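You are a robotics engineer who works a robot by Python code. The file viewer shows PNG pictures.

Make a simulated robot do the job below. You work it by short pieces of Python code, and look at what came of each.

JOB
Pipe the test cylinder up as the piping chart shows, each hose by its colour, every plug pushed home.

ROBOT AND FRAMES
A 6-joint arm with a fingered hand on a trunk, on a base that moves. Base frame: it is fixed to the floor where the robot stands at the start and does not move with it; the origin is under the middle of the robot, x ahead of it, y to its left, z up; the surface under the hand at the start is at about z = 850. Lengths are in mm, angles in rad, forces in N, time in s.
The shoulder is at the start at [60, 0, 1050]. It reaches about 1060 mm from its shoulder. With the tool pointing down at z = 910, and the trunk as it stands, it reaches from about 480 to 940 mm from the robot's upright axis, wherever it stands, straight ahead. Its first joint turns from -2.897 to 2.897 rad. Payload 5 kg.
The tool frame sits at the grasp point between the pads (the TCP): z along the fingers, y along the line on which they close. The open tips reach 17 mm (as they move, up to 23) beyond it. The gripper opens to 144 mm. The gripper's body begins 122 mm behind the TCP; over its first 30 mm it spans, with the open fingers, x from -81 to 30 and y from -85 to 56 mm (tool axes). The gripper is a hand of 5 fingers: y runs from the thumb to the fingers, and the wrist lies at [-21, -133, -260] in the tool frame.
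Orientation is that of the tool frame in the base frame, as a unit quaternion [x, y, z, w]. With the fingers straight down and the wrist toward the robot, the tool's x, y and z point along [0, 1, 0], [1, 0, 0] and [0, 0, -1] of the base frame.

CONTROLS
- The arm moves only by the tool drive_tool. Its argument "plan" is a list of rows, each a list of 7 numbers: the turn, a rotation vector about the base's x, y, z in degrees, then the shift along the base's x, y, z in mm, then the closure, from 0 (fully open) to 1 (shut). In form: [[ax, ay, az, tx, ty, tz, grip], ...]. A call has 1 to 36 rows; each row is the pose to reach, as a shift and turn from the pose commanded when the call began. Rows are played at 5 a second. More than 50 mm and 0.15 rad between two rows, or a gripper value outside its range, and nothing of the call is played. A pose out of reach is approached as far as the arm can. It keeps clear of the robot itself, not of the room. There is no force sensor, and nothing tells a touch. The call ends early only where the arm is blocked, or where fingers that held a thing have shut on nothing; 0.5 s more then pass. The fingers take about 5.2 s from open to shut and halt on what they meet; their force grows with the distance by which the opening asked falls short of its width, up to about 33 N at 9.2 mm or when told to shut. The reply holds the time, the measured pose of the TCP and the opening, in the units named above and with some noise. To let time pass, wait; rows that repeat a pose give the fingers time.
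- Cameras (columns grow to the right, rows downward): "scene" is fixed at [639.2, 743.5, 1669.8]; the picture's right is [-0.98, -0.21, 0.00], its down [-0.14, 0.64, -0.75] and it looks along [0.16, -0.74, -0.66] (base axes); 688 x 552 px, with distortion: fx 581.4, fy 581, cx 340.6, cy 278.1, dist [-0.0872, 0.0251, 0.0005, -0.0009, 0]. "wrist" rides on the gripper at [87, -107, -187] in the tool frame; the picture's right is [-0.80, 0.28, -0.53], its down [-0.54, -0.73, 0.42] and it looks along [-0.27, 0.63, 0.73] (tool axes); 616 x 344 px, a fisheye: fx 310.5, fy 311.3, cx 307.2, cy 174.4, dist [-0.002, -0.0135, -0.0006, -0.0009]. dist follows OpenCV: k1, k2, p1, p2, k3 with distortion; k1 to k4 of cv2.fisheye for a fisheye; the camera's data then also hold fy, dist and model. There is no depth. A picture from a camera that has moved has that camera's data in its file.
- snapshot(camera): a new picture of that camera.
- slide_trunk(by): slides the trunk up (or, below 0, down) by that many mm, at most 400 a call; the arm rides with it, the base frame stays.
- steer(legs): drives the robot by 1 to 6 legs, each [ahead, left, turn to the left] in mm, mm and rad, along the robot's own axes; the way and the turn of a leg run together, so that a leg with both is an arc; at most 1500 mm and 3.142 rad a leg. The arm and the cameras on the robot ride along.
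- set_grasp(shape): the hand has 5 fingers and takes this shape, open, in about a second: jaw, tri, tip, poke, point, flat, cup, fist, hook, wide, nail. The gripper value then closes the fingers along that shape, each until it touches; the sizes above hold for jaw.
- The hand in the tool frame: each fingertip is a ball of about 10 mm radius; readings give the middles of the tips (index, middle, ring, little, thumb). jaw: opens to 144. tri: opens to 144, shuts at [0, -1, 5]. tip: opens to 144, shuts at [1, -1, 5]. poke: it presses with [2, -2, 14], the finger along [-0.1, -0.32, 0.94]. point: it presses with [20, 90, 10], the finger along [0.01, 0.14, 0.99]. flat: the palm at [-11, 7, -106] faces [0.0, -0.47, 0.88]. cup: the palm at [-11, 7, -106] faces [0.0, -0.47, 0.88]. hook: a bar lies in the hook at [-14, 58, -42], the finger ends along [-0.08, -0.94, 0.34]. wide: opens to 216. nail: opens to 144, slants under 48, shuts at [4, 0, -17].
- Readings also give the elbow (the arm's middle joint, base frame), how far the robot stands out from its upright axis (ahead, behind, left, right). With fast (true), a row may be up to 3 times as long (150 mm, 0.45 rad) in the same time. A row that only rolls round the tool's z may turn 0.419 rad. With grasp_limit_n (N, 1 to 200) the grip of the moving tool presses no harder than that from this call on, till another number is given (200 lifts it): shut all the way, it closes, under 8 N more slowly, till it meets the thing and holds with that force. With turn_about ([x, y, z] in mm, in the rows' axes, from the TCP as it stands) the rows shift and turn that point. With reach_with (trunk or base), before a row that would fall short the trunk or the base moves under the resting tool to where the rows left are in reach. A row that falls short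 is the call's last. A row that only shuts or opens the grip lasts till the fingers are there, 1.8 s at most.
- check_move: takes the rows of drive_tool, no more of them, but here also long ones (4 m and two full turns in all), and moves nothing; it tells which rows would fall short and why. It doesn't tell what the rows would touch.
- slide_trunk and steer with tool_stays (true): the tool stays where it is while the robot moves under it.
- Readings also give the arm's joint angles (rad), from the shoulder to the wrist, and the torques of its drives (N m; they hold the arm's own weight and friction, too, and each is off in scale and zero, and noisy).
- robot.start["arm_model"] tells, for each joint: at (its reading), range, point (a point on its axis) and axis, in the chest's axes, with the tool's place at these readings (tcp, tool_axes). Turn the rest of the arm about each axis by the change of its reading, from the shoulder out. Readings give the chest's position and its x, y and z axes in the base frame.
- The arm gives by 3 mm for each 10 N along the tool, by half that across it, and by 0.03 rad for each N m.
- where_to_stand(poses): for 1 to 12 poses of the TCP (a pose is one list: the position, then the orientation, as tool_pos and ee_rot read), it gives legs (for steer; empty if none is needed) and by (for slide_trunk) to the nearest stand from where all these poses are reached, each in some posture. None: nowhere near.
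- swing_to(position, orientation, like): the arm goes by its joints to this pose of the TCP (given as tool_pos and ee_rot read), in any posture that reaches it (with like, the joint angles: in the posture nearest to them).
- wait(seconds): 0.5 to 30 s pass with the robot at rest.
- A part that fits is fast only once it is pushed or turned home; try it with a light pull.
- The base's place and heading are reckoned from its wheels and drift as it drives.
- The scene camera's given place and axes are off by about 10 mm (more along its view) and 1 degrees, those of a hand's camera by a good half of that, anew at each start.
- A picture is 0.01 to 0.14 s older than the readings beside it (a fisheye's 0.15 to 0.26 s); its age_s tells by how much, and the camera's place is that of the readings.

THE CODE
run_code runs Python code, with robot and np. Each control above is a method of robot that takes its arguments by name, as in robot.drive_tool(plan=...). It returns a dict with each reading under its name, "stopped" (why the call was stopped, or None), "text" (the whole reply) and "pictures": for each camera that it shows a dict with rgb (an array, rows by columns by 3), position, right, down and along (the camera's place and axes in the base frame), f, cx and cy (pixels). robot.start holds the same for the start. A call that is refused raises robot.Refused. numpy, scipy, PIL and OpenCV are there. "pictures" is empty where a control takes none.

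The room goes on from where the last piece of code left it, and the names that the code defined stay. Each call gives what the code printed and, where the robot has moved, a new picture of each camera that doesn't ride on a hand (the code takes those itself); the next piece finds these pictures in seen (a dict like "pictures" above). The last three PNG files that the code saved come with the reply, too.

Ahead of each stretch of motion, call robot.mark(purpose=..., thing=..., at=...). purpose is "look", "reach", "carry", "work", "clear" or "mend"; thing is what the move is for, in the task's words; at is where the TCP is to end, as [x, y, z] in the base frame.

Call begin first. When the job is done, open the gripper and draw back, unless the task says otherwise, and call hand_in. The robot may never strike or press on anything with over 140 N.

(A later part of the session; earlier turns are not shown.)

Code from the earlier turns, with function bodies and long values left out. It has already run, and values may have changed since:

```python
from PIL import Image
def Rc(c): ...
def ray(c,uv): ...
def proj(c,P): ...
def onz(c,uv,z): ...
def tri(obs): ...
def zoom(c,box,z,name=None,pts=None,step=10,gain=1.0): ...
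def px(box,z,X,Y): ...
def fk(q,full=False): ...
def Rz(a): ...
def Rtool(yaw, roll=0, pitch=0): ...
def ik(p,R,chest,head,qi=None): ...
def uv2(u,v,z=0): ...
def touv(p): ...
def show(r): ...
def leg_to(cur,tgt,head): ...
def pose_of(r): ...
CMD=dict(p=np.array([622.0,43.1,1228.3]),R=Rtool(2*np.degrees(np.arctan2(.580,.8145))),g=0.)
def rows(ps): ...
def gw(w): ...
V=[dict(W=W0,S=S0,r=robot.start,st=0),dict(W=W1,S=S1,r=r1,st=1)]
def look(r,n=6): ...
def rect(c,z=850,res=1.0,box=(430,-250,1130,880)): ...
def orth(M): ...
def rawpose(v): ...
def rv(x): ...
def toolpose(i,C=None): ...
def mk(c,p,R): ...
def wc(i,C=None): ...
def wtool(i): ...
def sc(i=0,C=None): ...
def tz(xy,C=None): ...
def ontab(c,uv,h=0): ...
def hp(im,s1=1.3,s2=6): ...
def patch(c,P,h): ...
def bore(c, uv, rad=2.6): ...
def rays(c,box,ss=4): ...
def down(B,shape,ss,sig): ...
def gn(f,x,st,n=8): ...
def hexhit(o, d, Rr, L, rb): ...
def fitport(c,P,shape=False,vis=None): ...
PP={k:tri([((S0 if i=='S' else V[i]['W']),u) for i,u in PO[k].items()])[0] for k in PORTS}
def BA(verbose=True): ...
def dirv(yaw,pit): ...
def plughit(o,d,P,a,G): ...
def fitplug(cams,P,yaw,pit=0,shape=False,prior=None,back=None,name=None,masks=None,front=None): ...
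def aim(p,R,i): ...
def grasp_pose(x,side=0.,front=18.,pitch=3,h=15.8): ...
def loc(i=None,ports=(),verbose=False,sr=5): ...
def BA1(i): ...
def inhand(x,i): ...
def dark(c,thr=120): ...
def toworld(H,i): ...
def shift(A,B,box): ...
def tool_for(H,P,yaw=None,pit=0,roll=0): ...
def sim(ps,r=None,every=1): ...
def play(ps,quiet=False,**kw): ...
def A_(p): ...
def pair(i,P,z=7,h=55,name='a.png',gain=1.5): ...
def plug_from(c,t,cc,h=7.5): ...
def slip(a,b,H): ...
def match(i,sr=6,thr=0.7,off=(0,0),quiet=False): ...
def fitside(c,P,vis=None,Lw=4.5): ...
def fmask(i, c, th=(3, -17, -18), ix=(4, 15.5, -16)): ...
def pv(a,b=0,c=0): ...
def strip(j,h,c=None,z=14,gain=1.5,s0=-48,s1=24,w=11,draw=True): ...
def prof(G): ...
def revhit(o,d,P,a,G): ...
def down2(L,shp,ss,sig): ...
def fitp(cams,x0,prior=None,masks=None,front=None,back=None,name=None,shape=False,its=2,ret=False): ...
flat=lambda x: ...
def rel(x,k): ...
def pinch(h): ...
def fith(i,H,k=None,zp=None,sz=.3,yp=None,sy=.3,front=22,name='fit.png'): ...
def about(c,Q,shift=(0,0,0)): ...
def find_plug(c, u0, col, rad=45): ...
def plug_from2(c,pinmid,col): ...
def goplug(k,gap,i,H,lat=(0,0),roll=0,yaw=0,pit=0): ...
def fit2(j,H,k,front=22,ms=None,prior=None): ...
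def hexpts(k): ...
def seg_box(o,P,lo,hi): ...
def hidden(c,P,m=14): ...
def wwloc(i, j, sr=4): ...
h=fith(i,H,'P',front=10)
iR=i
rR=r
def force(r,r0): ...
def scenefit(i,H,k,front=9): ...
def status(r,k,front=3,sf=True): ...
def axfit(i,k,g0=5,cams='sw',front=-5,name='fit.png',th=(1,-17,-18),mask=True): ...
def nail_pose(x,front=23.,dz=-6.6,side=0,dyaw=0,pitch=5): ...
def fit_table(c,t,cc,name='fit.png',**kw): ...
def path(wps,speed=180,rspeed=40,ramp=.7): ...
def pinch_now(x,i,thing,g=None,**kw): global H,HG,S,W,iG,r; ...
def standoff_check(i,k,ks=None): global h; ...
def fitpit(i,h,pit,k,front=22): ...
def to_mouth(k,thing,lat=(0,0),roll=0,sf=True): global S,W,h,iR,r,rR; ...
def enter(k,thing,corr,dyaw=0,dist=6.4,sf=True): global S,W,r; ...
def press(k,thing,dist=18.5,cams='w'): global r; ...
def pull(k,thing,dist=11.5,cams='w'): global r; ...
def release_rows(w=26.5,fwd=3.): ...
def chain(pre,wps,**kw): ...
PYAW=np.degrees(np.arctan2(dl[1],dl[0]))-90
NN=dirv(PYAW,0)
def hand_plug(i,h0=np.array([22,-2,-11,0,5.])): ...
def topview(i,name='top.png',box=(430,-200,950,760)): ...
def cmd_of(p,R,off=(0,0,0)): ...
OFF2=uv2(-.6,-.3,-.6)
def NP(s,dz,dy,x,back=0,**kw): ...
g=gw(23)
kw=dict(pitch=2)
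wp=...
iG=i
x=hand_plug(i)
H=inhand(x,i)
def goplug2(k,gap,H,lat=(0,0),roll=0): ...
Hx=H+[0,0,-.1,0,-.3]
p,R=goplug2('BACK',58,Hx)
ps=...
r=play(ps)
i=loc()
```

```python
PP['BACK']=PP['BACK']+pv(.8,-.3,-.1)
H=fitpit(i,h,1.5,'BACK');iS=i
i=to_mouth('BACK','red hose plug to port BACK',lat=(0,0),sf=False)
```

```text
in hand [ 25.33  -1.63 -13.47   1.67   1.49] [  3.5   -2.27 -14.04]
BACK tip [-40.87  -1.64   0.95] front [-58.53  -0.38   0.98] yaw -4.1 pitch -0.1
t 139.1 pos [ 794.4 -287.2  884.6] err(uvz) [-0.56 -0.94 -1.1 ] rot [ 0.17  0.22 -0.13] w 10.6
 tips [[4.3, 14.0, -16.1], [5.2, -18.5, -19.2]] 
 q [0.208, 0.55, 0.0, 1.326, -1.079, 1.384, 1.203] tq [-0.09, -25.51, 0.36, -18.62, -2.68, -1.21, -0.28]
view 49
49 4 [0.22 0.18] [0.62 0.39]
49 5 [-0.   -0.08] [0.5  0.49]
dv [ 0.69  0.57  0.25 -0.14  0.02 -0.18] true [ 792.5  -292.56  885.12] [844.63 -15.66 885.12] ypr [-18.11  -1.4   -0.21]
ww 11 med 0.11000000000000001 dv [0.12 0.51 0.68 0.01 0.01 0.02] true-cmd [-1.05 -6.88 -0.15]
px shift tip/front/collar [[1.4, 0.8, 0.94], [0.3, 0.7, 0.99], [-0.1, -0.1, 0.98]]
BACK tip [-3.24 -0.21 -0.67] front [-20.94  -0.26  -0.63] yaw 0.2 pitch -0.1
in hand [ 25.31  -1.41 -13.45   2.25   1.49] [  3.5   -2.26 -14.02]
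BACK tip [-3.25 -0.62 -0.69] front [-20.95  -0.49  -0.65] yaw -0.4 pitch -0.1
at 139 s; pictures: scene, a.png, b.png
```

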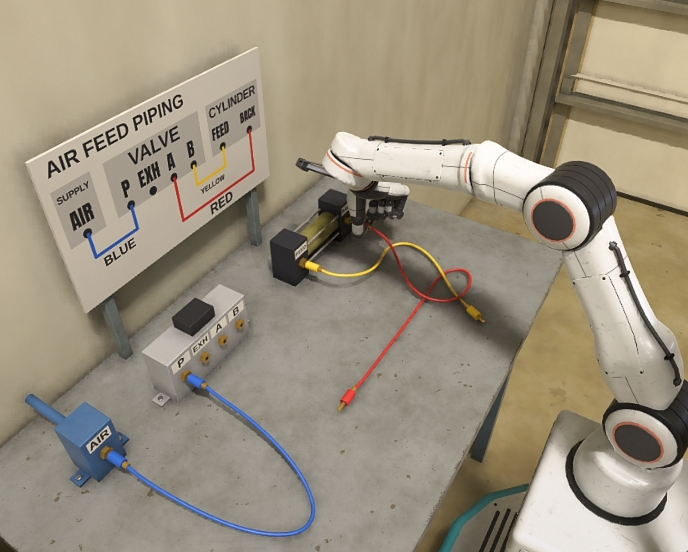

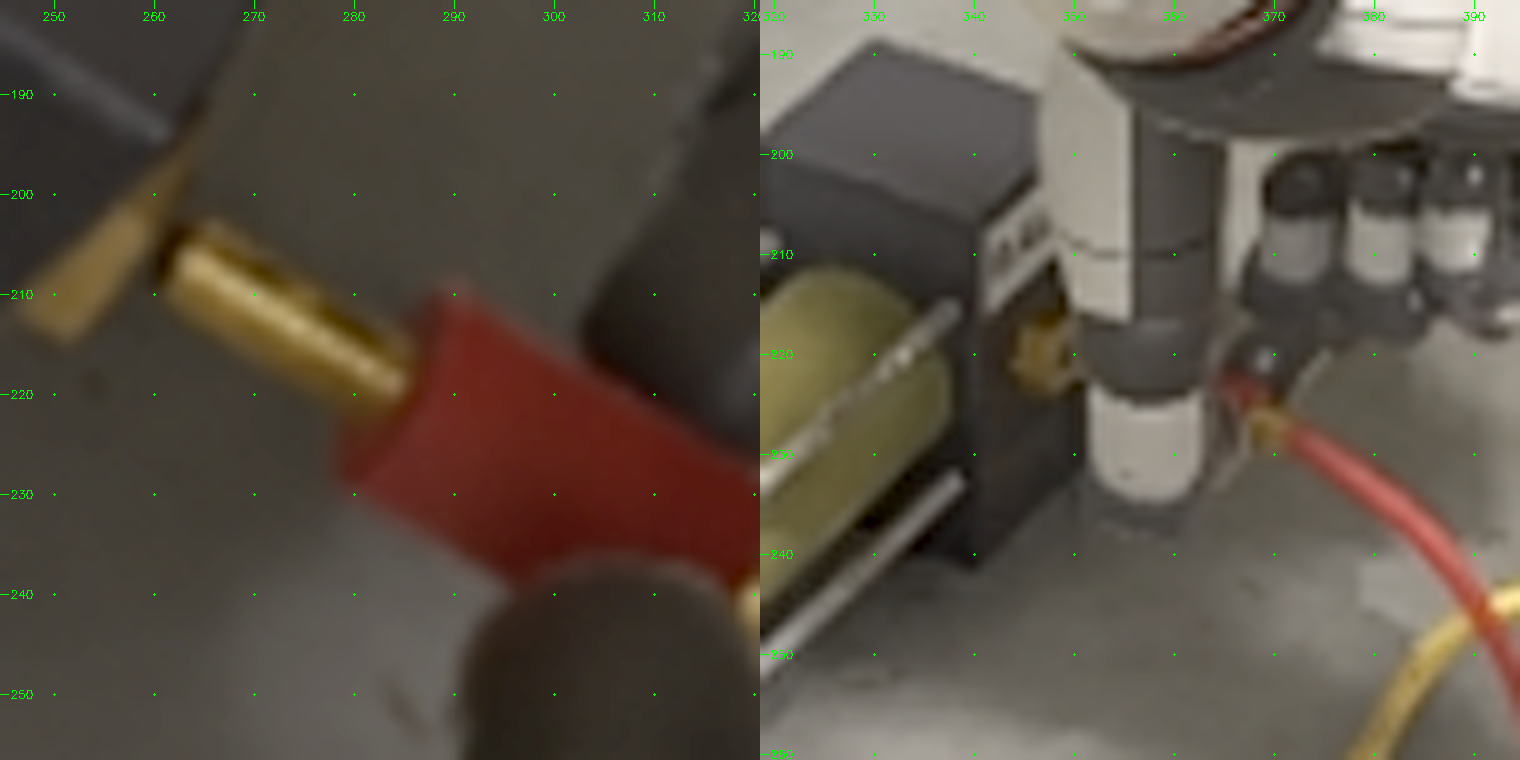

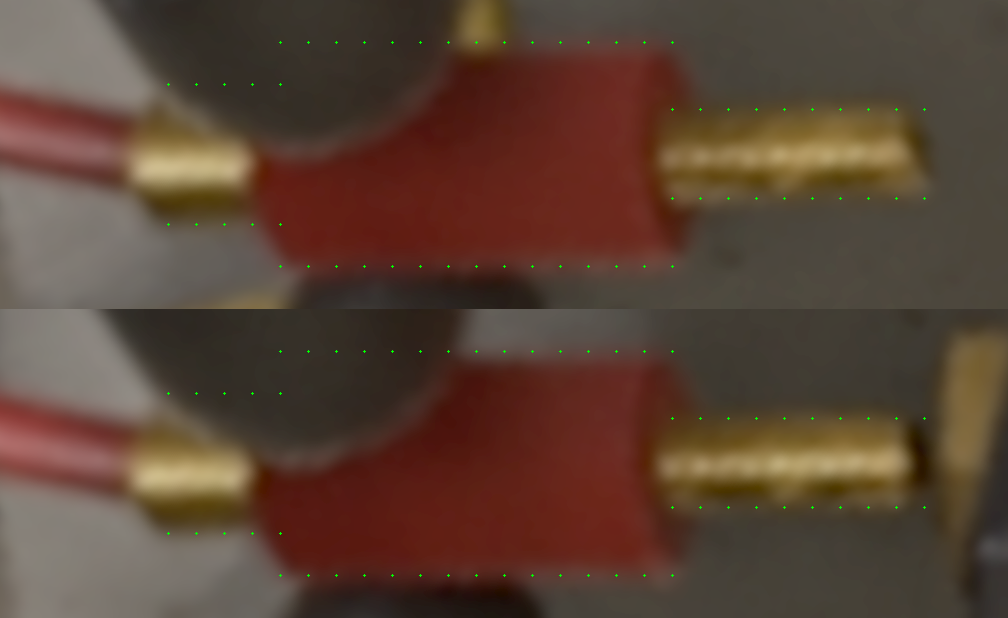

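```python
H=h
i=enter('BACK','red hose plug into port BACK',(.5,.8),0,dist=6.4,sf=False)
F=force(r,rR);hh=fitpit(i,H,H[4],'BACK',front=8)
if F[0]<2.5 and abs(hh[0]-H[0])<1.:
    robot.mark(purpose='work',thing='red hose plug home in BACK',at=(CMD['p']+pv(19)).tolist())
    for steps in [(2,5,7.5,8.5),(1.8,2.5),(1.8,2.5),(2.5,4.8,5.5)]:
        p0=CMD['p'].copy();r=play([(p0+pv(s),CMD['R'],1.) for s in steps],quiet=True,grasp_limit_n=30);print('--',steps,r['joint torques']);i=status(r,'BACK',sf=False);axfit(i,'BACK',-(Rz(PYAW).T@(toworld(H,i)[:3]-PP['BACK']))[0]+1,'w',front=-8,th=(2,-17,-18))
```

```text
t 140.8 pos [ 801.  -288.7  886.4] err(uvz) [-0.24 -0.62 -0.1 ] rot [ 0.17  0.22 -0.13] w 9.7
 tips [[4.3, 14.0, -16.1], [3.0, -16.7, -18.4]] 
 q [0.206, 0.569, 0.0, 1.293, -1.08, 1.398, 1.189] tq [-0.73, -26.21, -0.59, -19.25, -2.73, -1.08, -0.29]
view 50
ww 42 med 0.08000000000000002 dv [-0.83  0.17  0.17  0.02  0.02 -0.02] true-cmd [-1.41 -7.44  0.14]
px shift tip/front/collar [[3.5, 2.3, 0.76], [0.3, 0.6, 0.97], [-0.9, -0.6, 0.99]]
push force (in,left,up) [-0.5  0.9  1.5]
BACK tip [ 2.79 -0.72  0.42] front [-14.91  -0.57   0.45] yaw -0.5 pitch -0.1
push force (in,left,up) [-0.5  0.9  1.5]
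in hand [ 25.38  -1.72 -13.45   1.74   1.48] [  3.5   -2.38 -14.01]
BACK tip [ 2.86 -0.25  0.42] front [-14.84  -0.26   0.45] yaw 0.0 pitch -0.1
-- (2, 5, 7.5, 8.5) [-2.34, -26.28, -0.13, -19.79, -2.48, -2.21, 0.03]
view 51
ww 42 med 0.08000000000000002 dv [-2.12  0.83  0.92  0.02  0.02 -0.05] true-cmd [-5.34 -8.07  0.21]
px shift tip/front/collar [[5.0, 4.7, 0.56], [1.1, 1.7, 0.94], [0.9, -0.3, 0.99]]
push force (in,left,up) [5.3 0.9 0.1]
BACK tip [ 7.36 -1.42  0.48] front [-10.34  -1.25   0.51] yaw -0.6 pitch -0.1
51 w BACK tip [6.77 0.   0.12] front [-10.93  -0.42   0.15] yaw 1.3 pitch -0.1
-- (1.8, 2.5) [-3.36, -26.23, 0.08, -20.3, -2.31, -3.19, 0.22]
view 52
ww 42 med 0.094 dv [-0.81  0.38 -0.13  0.02  0.02  0.02] true-cmd [-3.59 -7.77 -0.41]
px shift tip/front/collar [[5.0, 5.0, 0.26], [4.3, 3.9, 0.57], [0.9, 0.1, 0.99]]
push force (in,left,up) [ 9.9  0.8 -1. ]
BACK tip [11.61 -1.11 -0.13] front [-6.09 -0.94 -0.1 ] yaw -0.6 pitch -0.1
52 w BACK tip [11.21 -0.06  0.09] front [-6.49 -0.2   0.05] yaw 0.4 pitch 0.1
-- (1.8, 2.5) [-3.68, -26.03, 0.16, -22.4, -2.48, -4.79, 0.65]
view 53
ww 42 med 0.07800000000000001 dv [ 0.08  0.43  0.43 -0.03  0.11  0.02] true-cmd [-5.54 -7.68 -0.57]
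px shift tip/front/collar [[5.0, 5.0, 0.22], [1.8, 2.8, 0.52], [1.1, 0.0, 0.99]]
push force (in,left,up) [18.  -1.4 -2.1]
BACK tip [12.15 -1.08 -0.25] front [-5.55 -0.88 -0.24] yaw -0.6 pitch -0.1
53 w BACK tip [11.39  0.    0.06] front [-6.31 -0.2   0.05] yaw 0.7 pitch 0.1
-- (2.5, 4.8, 5.5) [-6.74, -26.17, 0.37, -24.54, -2.54, -6.21, 1.02]
view 54
ww 40 med 0.11200000000000002 dv [-1.35  0.56  0.4   0.03 -0.05  0.  ] true-cmd [-9.05 -7.63 -0.26]
px shift tip/front/collar [[-5.0, 4.1, -0.01], [1.5, 3.0, 0.41], [2.3, 0.6, 0.99]]
push force (in,left,up) [25.9 -1.  -2.1]
BACK tip [14.09 -1.23  0.23] front [-3.61 -0.96  0.18] yaw -0.9 pitch 0.2
54 w BACK tip [12.41 -0.03  0.07] front [-5.29 -0.25  0.09] yaw 0.7 pitch -0.1
at 144 s; pictures: scene, b.png, a.png, fit.png
```

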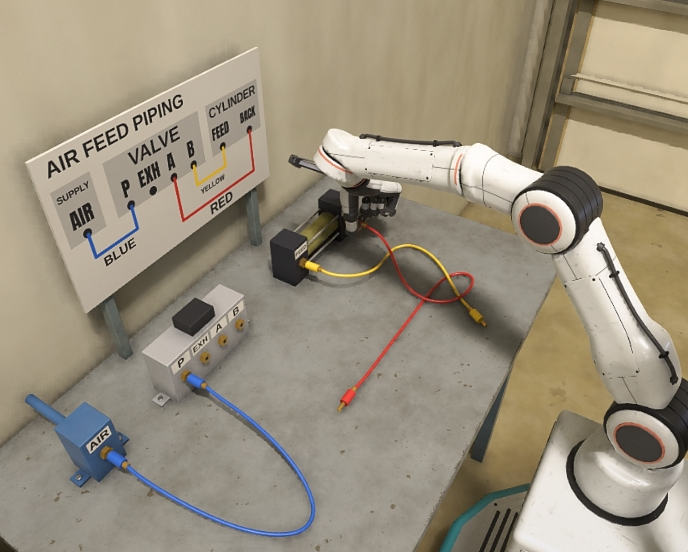

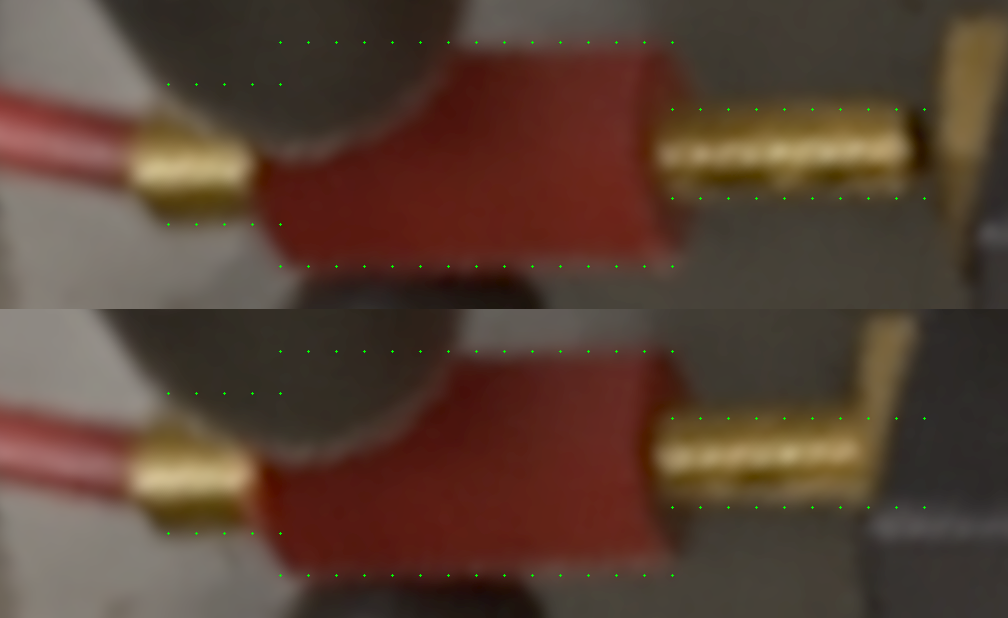

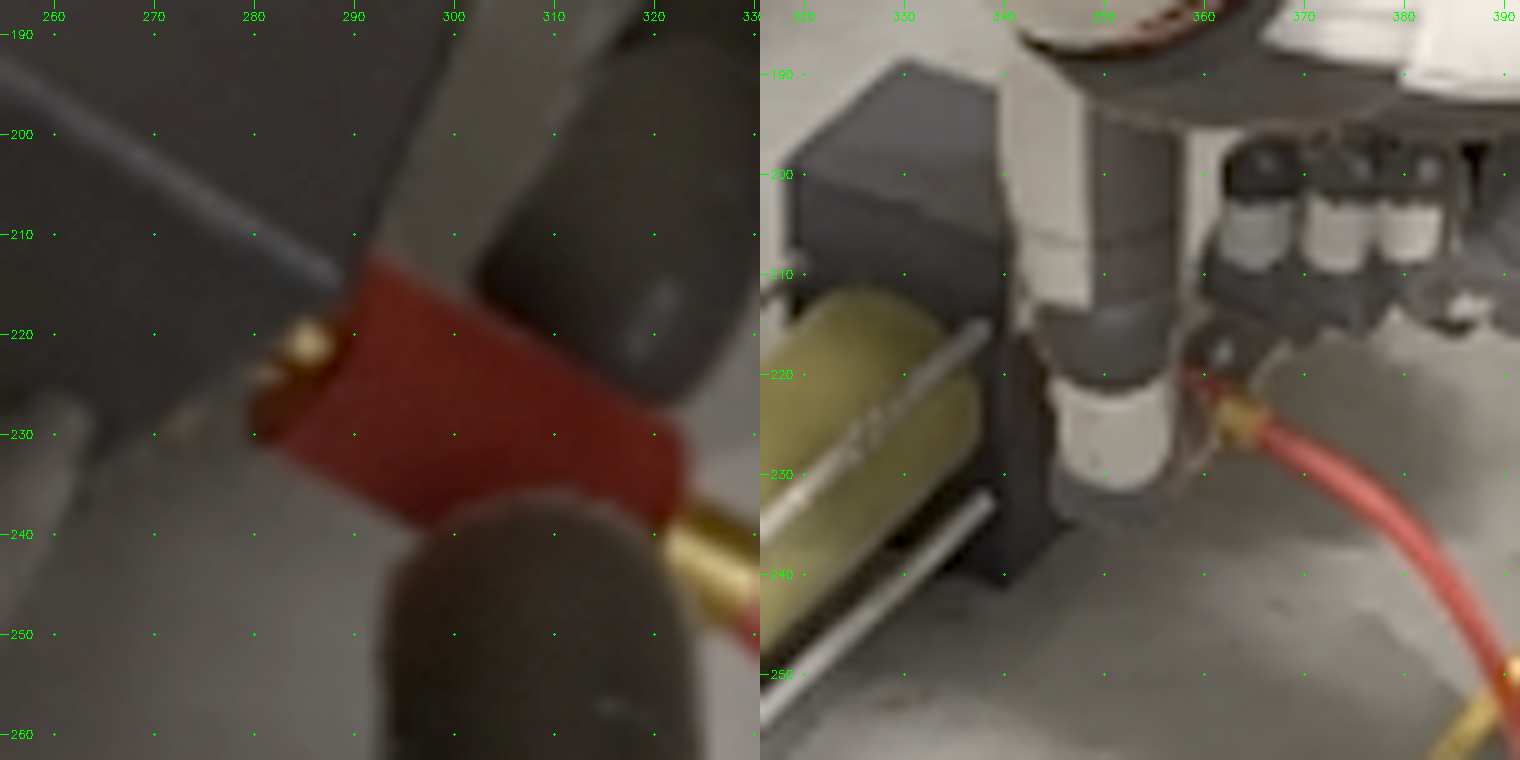

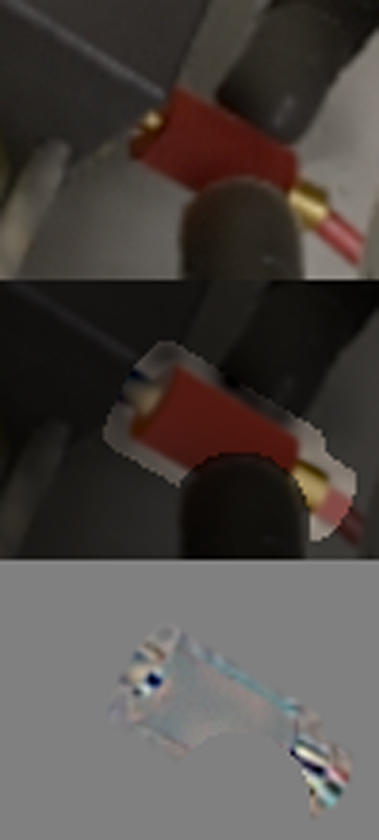

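```python
import inspect
i=press('BACK','red plug into BACK',dist=3.5,cams='ws')
```

```text
t 144.5 pos [ 814.6 -294.2  885.5] err(uvz) [-8.09 -1.13 -1.  ] rot [ 0.01 -0.11 -0.6 ] w 7.6
 tips [[4.9, 13.0, -16.2], [-0.3, -15.6, -17.7]] 
 q [0.202, 0.623, 0.0, 1.213, -1.084, 1.429, 1.173] tq [-7.47, -26.9, 0.01, -25.29, -2.49, -7.17, 1.15]
view 55
ww 41 med 0.098 dv [-0.19  0.28  0.63  0.05  0.01 -0.03] true-cmd [-8.61 -7.54 -0.16]
px shift tip/front/collar [[-3.9, 1.2, 0.32], [5.0, 4.5, 0.32], [4.7, 2.3, 0.99]]
push force (in,left,up) [29.8 -1.1 -2.1]
BACK tip [18.01 -1.21  0.39] front [ 0.31 -0.91  0.31] yaw -1.0 pitch 0.3
55 w BACK tip [14.09  0.03  0.07] front [-3.61 -0.24  0.03] yaw 0.9 pitch 0.1
55 s BACK tip [12.17  0.04  0.  ] front [-5.53 -0.06  0.03] yaw 0.3 pitch -0.1
at 145 s; pictures: scene, a.png, fit.png
```

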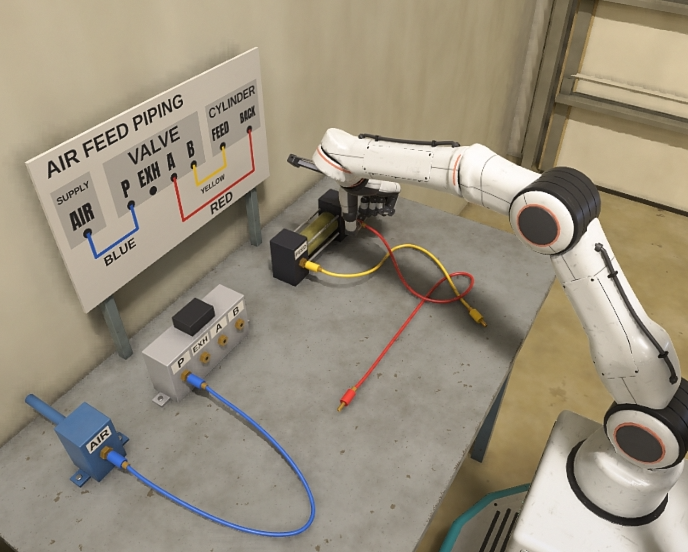

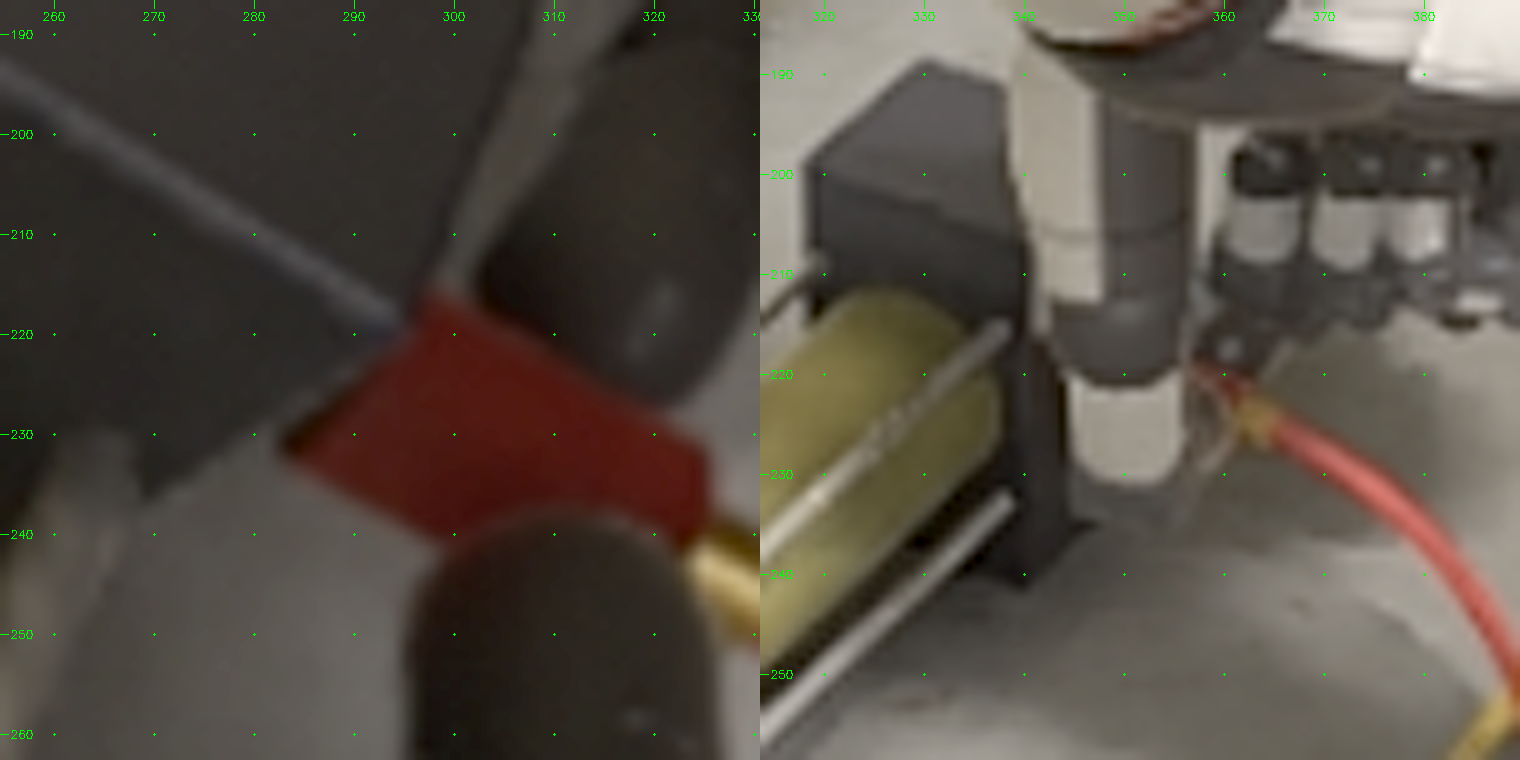

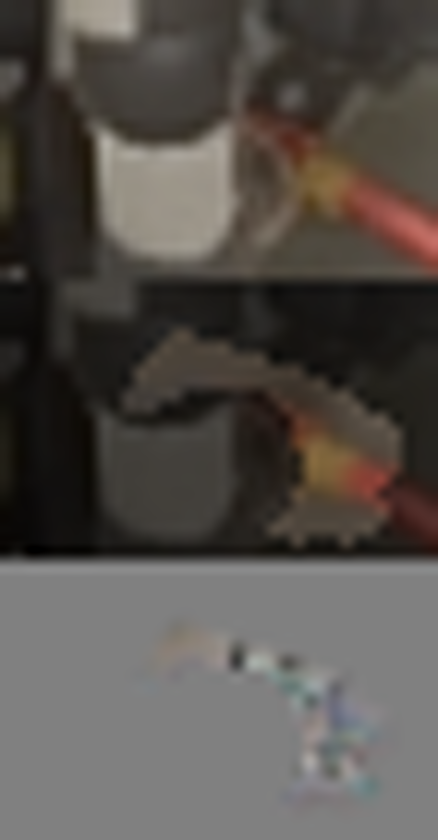

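```python
for j in range(50,56):
    try:
        F=force(V[j]['r'],rR);print(j,touv(pose_of(V[j]['r'])[0]),touv(V[j]['r']['cmd']['p']))
        axfit(j,'BACK',6 if j>51 else 11,'s',front=-8,th=(2,-17,-18),name=None)
        axfit(j,'BACK',6 if j>51 else 11,'w',front=-8,th=(2,-17,-18),name=None)
    except Exception as e: print(j,e)
import cv2
ims=[cv2.resize(np.asarray(V[j]['S']['rgb'])[210:240,345:385].astype(np.uint8),None,fx=12,fy=12,interpolation=cv2.INTER_CUBIC) for j in range(52,56)]
Image.fromarray(np.vstack([np.hstack(ims[:2]),np.hstack(ims[2:])])).save('a.png')
ims=[cv2.resize(np.clip(np.asarray(V[j]['W']['rgb'])[200:270,260:350]*1.8,0,255).astype(np.uint8),None,fx=7,fy=7,interpolation=cv2.INTER_CUBIC) for j in range(52,56)]
Image.fromarray(np.vstack([np.hstack(ims[:2]),np.hstack(ims[2:])])).save('b.png')
```

```text
push force (in,left,up) [-0.5  0.9  1.5]
50 [851.39  -9.22 886.4 ] [851.63  -8.6  886.5 ]
50 s BACK tip [ 0.53  0.03 -0.  ] front [-17.17  -0.04   0.02] yaw 0.2 pitch -0.1
50 w BACK tip [ 2.87 -0.02  0.08] front [-14.83  -0.26   0.04] yaw 0.8 pitch 0.1
push force (in,left,up) [5.3 0.9 0.1]
51 [857.29 -10.34 885.7 ] [860.13  -8.68 886.5 ]
51 s BACK tip [ 6.9   0.02 -0.  ] front [-10.8   -0.04   0.02] yaw 0.2 pitch -0.1
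51 w BACK tip [6.77 0.   0.13] front [-10.92  -0.42   0.15] yaw 1.4 pitch -0.1
push force (in,left,up) [ 9.9  0.8 -1. ]
52 [860.32  -9.92 886.1 ] [862.63  -8.7  886.5 ]
52 s BACK tip [9.79 0.01 0.  ] front [-7.91 -0.02  0.01] yaw 0.1 pitch -0.0
52 w BACK tip [11.26 -0.03  0.1 ] front [-6.44 -0.22  0.05] yaw 0.6 pitch 0.2
push force (in,left,up) [18.  -1.4 -2.1]
53 [859.78 -10.21 885.4 ] [865.13  -8.73 886.5 ]
53 s BACK tip [ 8.94  0.01 -0.  ] front [-8.76 -0.03  0.01] yaw 0.1 pitch -0.0
53 w BACK tip [11.46  0.    0.06] front [-6.24 -0.21  0.05] yaw 0.7 pitch 0.1
push force (in,left,up) [25.9 -1.  -2.1]
54 [863.35  -9.82 885.7 ] [870.63  -8.78 886.5 ]
54 s BACK tip [10.91  0.03  0.  ] front [-6.79 -0.04  0.02] yaw 0.2 pitch -0.1
54 w BACK tip [12.44 -0.06  0.08] front [-5.26 -0.24  0.11] yaw 0.6 pitch -0.1
push force (in,left,up) [29.8 -1.1 -2.1]
55 [866.04  -9.94 885.5 ] [874.13  -8.81 886.5 ]
55 s BACK tip [12.15  0.02  0.01] front [-5.55 -0.03  0.02] yaw 0.2 pitch -0.0
55 w BACK tip [14.09  0.02  0.07] front [-3.61 -0.25  0.03] yaw 0.9 pitch 0.1
at 145 s; pictures: a.png, b.png
```

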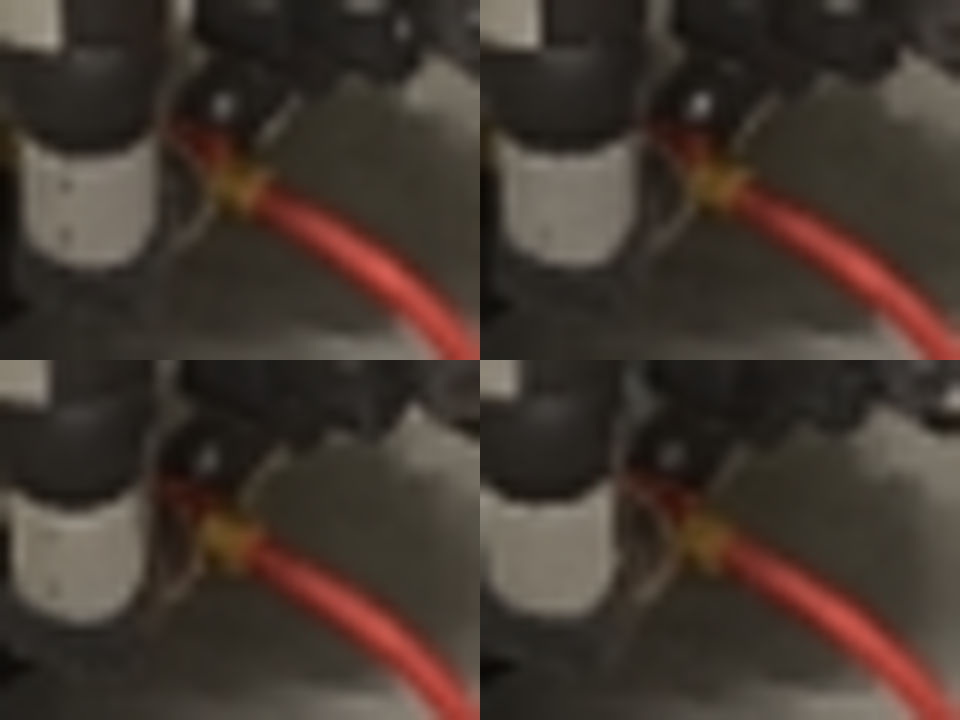

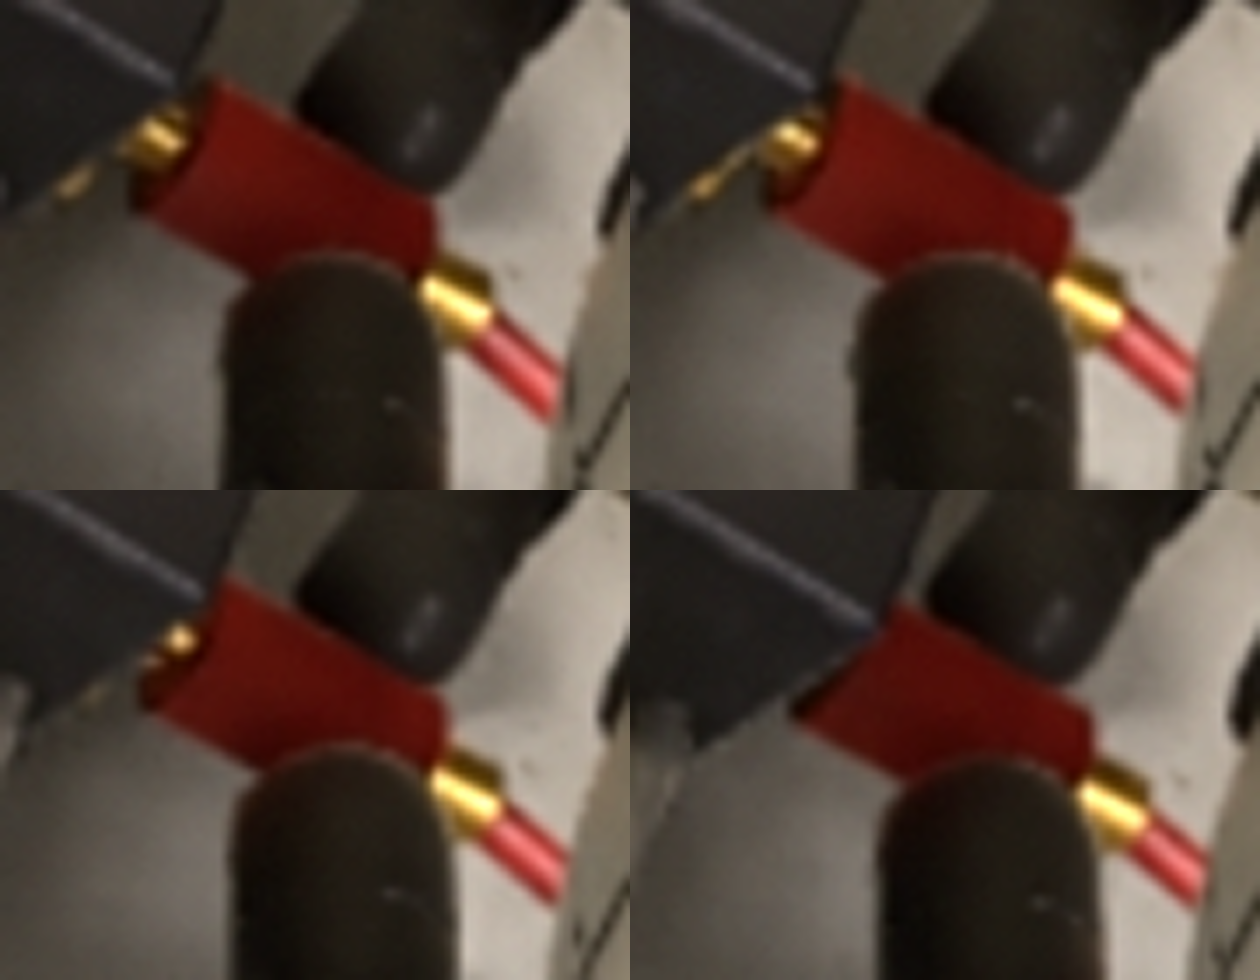

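```python
i=press('BACK','red plug into BACK',dist=3.,cams='ws')
def quad(js,cam,box,z,name,gain=1.):
    x0,y0,x1,y1=box
    ims=[cv2.resize(np.clip(np.asarray(V[j][cam]['rgb'])[y0:y1,x0:x1]*gain,0,255).astype(np.uint8),None,fx=z,fy=z,interpolation=cv2.INTER_CUBIC) for j in js]
    Image.fromarray(np.vstack([np.hstack(ims[:2]),np.hstack(ims[2:])])).save(name)
quad(range(53,57),'S',(325,205,385,245),10,'a.png',1.3);quad(range(53,57),'W',(260,200,350,270),7,'b.png',1.8)
```

```text
t 145.4 pos [ 818.7 -296.5  885.5] err(uvz) [-6.46 -1.92 -1.  ] rot [ 0.01 -0.11 -0.6 ] w 7.5
 tips [[4.9, 13.0, -16.2], [-1.1, -14.9, -18.0]] 
 q [0.201, 0.635, 0.0, 1.194, -1.086, 1.438, 1.166] tq [-6.29, -26.7, 0.02, -25.23, -2.91, -7.05, 1.06]
view 56
ww 40 med 0.10200000000000001 dv [-0.16  1.    0.47 -0.02  0.   -0.05] true-cmd [-7.4  -7.4  -0.02]
px shift tip/front/collar [[2.6, 3.7, 0.21], [-0.2, 1.3, 0.3], [5.0, 2.2, 0.99]]
push force (in,left,up) [28.6 -2.6 -1.9]
BACK tip [22.23 -1.08  0.53] front [ 4.53 -0.77  0.45] yaw -1.0 pitch 0.3
56 w BACK tip [13.49 -0.07  0.07] front [-4.21 -0.04 -0.03] yaw -0.1 pitch 0.3
56 s BACK tip [13.62  0.03 -0.  ] front [-4.08 -0.04  0.02] yaw 0.2 pitch -0.1
at 145 s; pictures: scene, fit.png, a.png, b.png
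```

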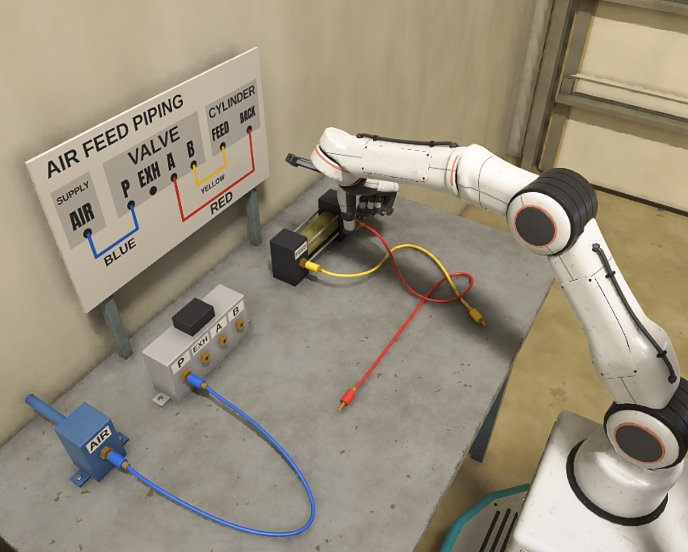

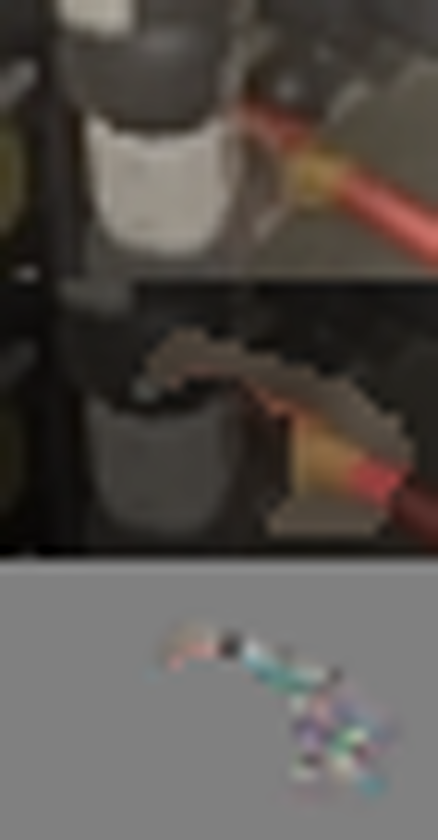

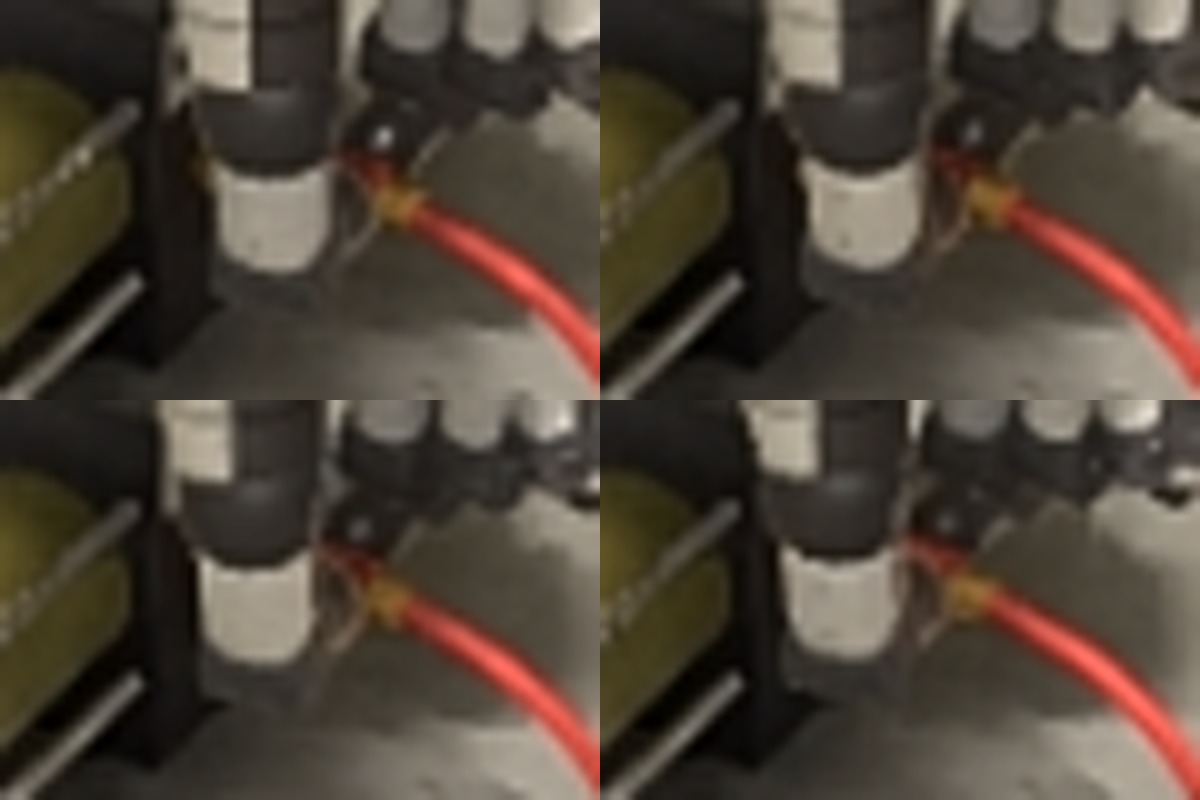

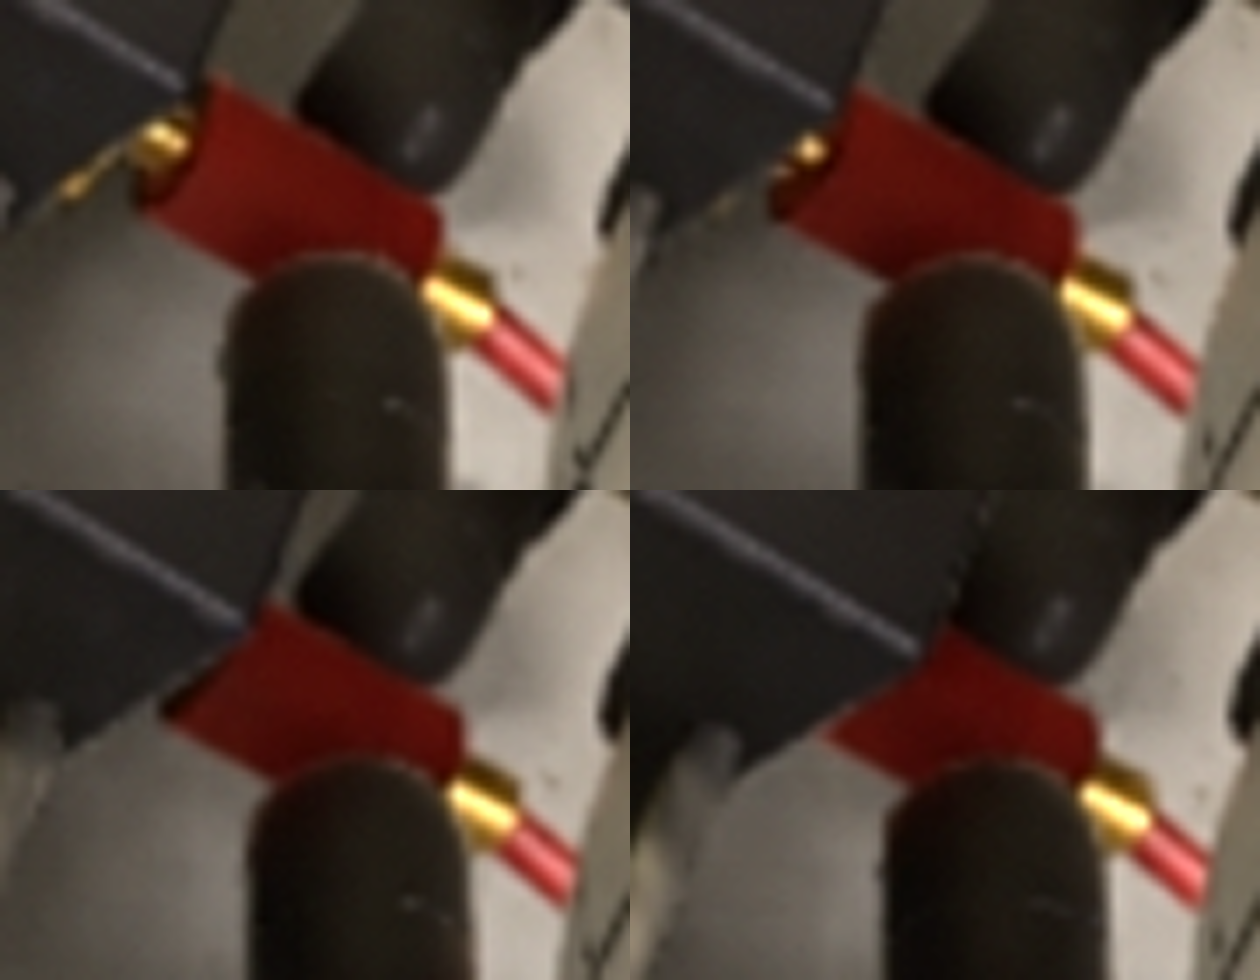

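```python
for j in (53,54,55,56):
    slip(iR,j,H);rel(toworld(H,j),'BACK')
    for g0 in (-2,0,2,4,6):
        axfit(j,'BACK',g0,'w',front=-16,th=(2,-17,-18),name=None)
    for g0 in (0,3,6):
        axfit(j,'BACK',g0,'s',front=-16,th=(2,-17,-18),name=None)
print(H,pinch(H))
```

```text
px shift tip/front/collar [[5.0, 5.0, 0.22], [1.8, 2.8, 0.52], [1.1, 0.0, 0.99]]
BACK tip [12.15 -1.08 -0.25] front [-5.55 -0.88 -0.24] yaw -0.6 pitch -0.1
53 w BACK tip [15.57  0.    0.07] front [-2.13 -0.23  0.05] yaw 0.8 pitch 0.1
53 w BACK tip [11.69  0.07  0.06] front [-6.01 -0.23  0.05] yaw 1.0 pitch 0.0
53 w BACK tip [11.5   0.02  0.07] front [-6.2  -0.2   0.06] yaw 0.7 pitch 0.0
53 w BACK tip [11.46  0.01  0.07] front [-6.24 -0.21  0.05] yaw 0.7 pitch 0.1
53 w BACK tip [11.46  0.    0.06] front [-6.24 -0.21  0.05] yaw 0.7 pitch 0.1
53 s BACK tip [17.01  0.03  0.  ] front [-0.69 -0.04  0.02] yaw 0.2 pitch -0.1
53 s BACK tip [9.88 0.02 0.  ] front [-7.82 -0.04  0.01] yaw 0.2 pitch -0.0
53 s BACK tip [ 8.94  0.01 -0.  ] front [-8.76 -0.03  0.01] yaw 0.1 pitch -0.0
px shift tip/front/collar [[-5.0, 4.1, -0.01], [1.5, 3.0, 0.41], [2.3, 0.6, 0.99]]
BACK tip [14.09 -1.23  0.23] front [-3.61 -0.96  0.18] yaw -0.9 pitch 0.2
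54 w BACK tip [14.42  0.09  0.05] front [-3.28 -0.33  0.07] yaw 1.3 pitch -0.1
54 w BACK tip [12.52  0.02  0.07] front [-5.18 -0.25  0.11] yaw 0.9 pitch -0.1
54 w BACK tip [12.44 -0.02  0.07] front [-5.26 -0.25  0.09] yaw 0.8 pitch -0.1
54 w BACK tip [12.47 -0.01  0.08] front [-5.23 -0.24  0.11] yaw 0.8 pitch -0.1
54 w BACK tip [12.44 -0.06  0.08] front [-5.26 -0.24  0.11] yaw 0.6 pitch -0.1
54 s BACK tip [17.47  0.03  0.  ] front [-0.23 -0.04  0.02] yaw 0.2 pitch -0.1
54 s BACK tip [10.6   0.02  0.  ] front [-7.1  -0.04  0.02] yaw 0.2 pitch -0.1
54 s BACK tip [10.91  0.03  0.  ] front [-6.79 -0.04  0.02] yaw 0.2 pitch -0.1
px shift tip/front/collar [[-3.9, 1.2, 0.32], [5.0, 4.5, 0.32], [4.7, 2.3, 0.99]]
BACK tip [18.01 -1.21  0.39] front [ 0.31 -0.91  0.31] yaw -1.0 pitch 0.3
55 w BACK tip [14.28  0.1   0.06] front [-3.42 -0.26  0.05] yaw 1.2 pitch 0.0
55 w BACK tip [14.14  0.02  0.08] front [-3.55 -0.25  0.04] yaw 0.9 pitch 0.1
55 w BACK tip [14.15  0.    0.08] front [-3.55 -0.26  0.06] yaw 0.8 pitch 0.1
55 w BACK tip [14.11  0.03  0.08] front [-3.59 -0.24  0.04] yaw 0.9 pitch 0.1
55 w BACK tip [14.09  0.02  0.07] front [-3.61 -0.25  0.03] yaw 0.9 pitch 0.1
55 s BACK tip [12.2   0.04  0.  ] front [-5.5  -0.06  0.03] yaw 0.3 pitch -0.1
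55 s BACK tip [12.09  0.04 -0.  ] front [-5.61 -0.05  0.03] yaw 0.3 pitch -0.1
55 s BACK tip [12.15  0.02  0.01] front [-5.55 -0.03  0.02] yaw 0.2 pitch -0.0
px shift tip/front/collar [[2.6, 3.7, 0.21], [-0.2, 1.3, 0.3], [5.0, 2.2, 0.99]]
BACK tip [22.23 -1.08  0.53] front [ 4.53 -0.77  0.45] yaw -1.0 pitch 0.3
56 w BACK tip [18.1   0.08  0.02] front [ 0.4  -0.24  0.04] yaw 1.0 pitch -0.1
56 w BACK tip [17.92  0.07  0.05] front [ 0.22 -0.21  0.03] yaw 0.9 pitch 0.1
56 w BACK tip [17.84  0.08  0.03] front [ 0.15 -0.22  0.  ] yaw 1.0 pitch 0.1
56 w BACK tip [13.56 -0.1   0.09] front [-4.14 -0.03 -0.03] yaw -0.2 pitch 0.4
56 w BACK tip [11.71 -0.23  0.09] front [-5.99  0.01  0.03] yaw -0.8 pitch 0.2
56 s BACK tip [17.07  0.04  0.  ] front [-0.63 -0.07  0.04] yaw 0.4 pitch -0.1
56 s BACK tip [16.4   0.04  0.  ] front [-1.3  -0.07  0.04] yaw 0.4 pitch -0.1
56 s BACK tip [11.7 -0.   0. ] front [-6. -0.  0.] yaw 0.0 pitch 0.0
[ 25.31  -1.41 -13.45   2.25   1.49] [  3.5   -2.26 -14.02]
at 145 s; pictures: none, as the robot has not moved
```

```python
i=pull('BACK','red plug in BACK',dist=12,cams='')
for g0 in (0,2,4):
    axfit(i,'BACK',g0,'w',front=-16,th=(2,-17,-18),name=None)
for g0 in (0,3):
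    axfit(i,'BACK',g0,'s',front=-16,th=(2,-17,-18),name=None)
quad([53,55,56,i],'S',(325,205,385,245),10,'a.png',1.3);quad([53,55,56,i],'W',(260,200,350,270),7,'b.png',1.8)
```

```text
t 146.5 pos [ 816.  -293.1  886.7] err(uvz) [1.87 0.29 0.2 ] rot [ 0.04  0.12 -0.13] w 7.8
 tips [[4.9, 13.0, -16.2], [2.0, -16.2, -18.6]] 
 q [0.201, 0.613, 0.0, 1.223, -1.086, 1.426, 1.168] tq [1.36, -26.95, -0.06, -15.92, -2.65, 0.69, -0.82]
view 57
ww 40 med 0.064 dv [ 0.67 -0.97  0.25  0.05 -0.16 -0.01] true-cmd [ 2.4  -6.99  0.48]
px shift tip/front/collar [[-5.0, 5.0, 0.24], [5.0, 3.4, 0.23], [2.8, 1.6, 0.98]]
push force (in,left,up) [-11.    1.9   2.2]
BACK tip [20.05 -0.3   0.9 ] front [ 2.35 -0.14  0.87] yaw -0.5 pitch 0.1
57 w BACK tip [17.31 -0.08  0.07] front [-0.39 -0.1   0.01] yaw 0.1 pitch 0.2
57 w BACK tip [17.15 -0.13  0.09] front [-0.55 -0.07 -0.  ] yaw -0.2 pitch 0.3
57 w BACK tip [16.97 -0.16  0.11] front [-0.73 -0.06 -0.05] yaw -0.3 pitch 0.5
57 s BACK tip [16.58 -0.03  0.  ] front [-1.12  0.03 -0.01] yaw -0.2 pitch 0.0
57 s BACK tip [16.75 -0.03  0.01] front [-0.95  0.03 -0.01] yaw -0.2 pitch 0.1
at 147 s; pictures: scene, a.png, b.png
```

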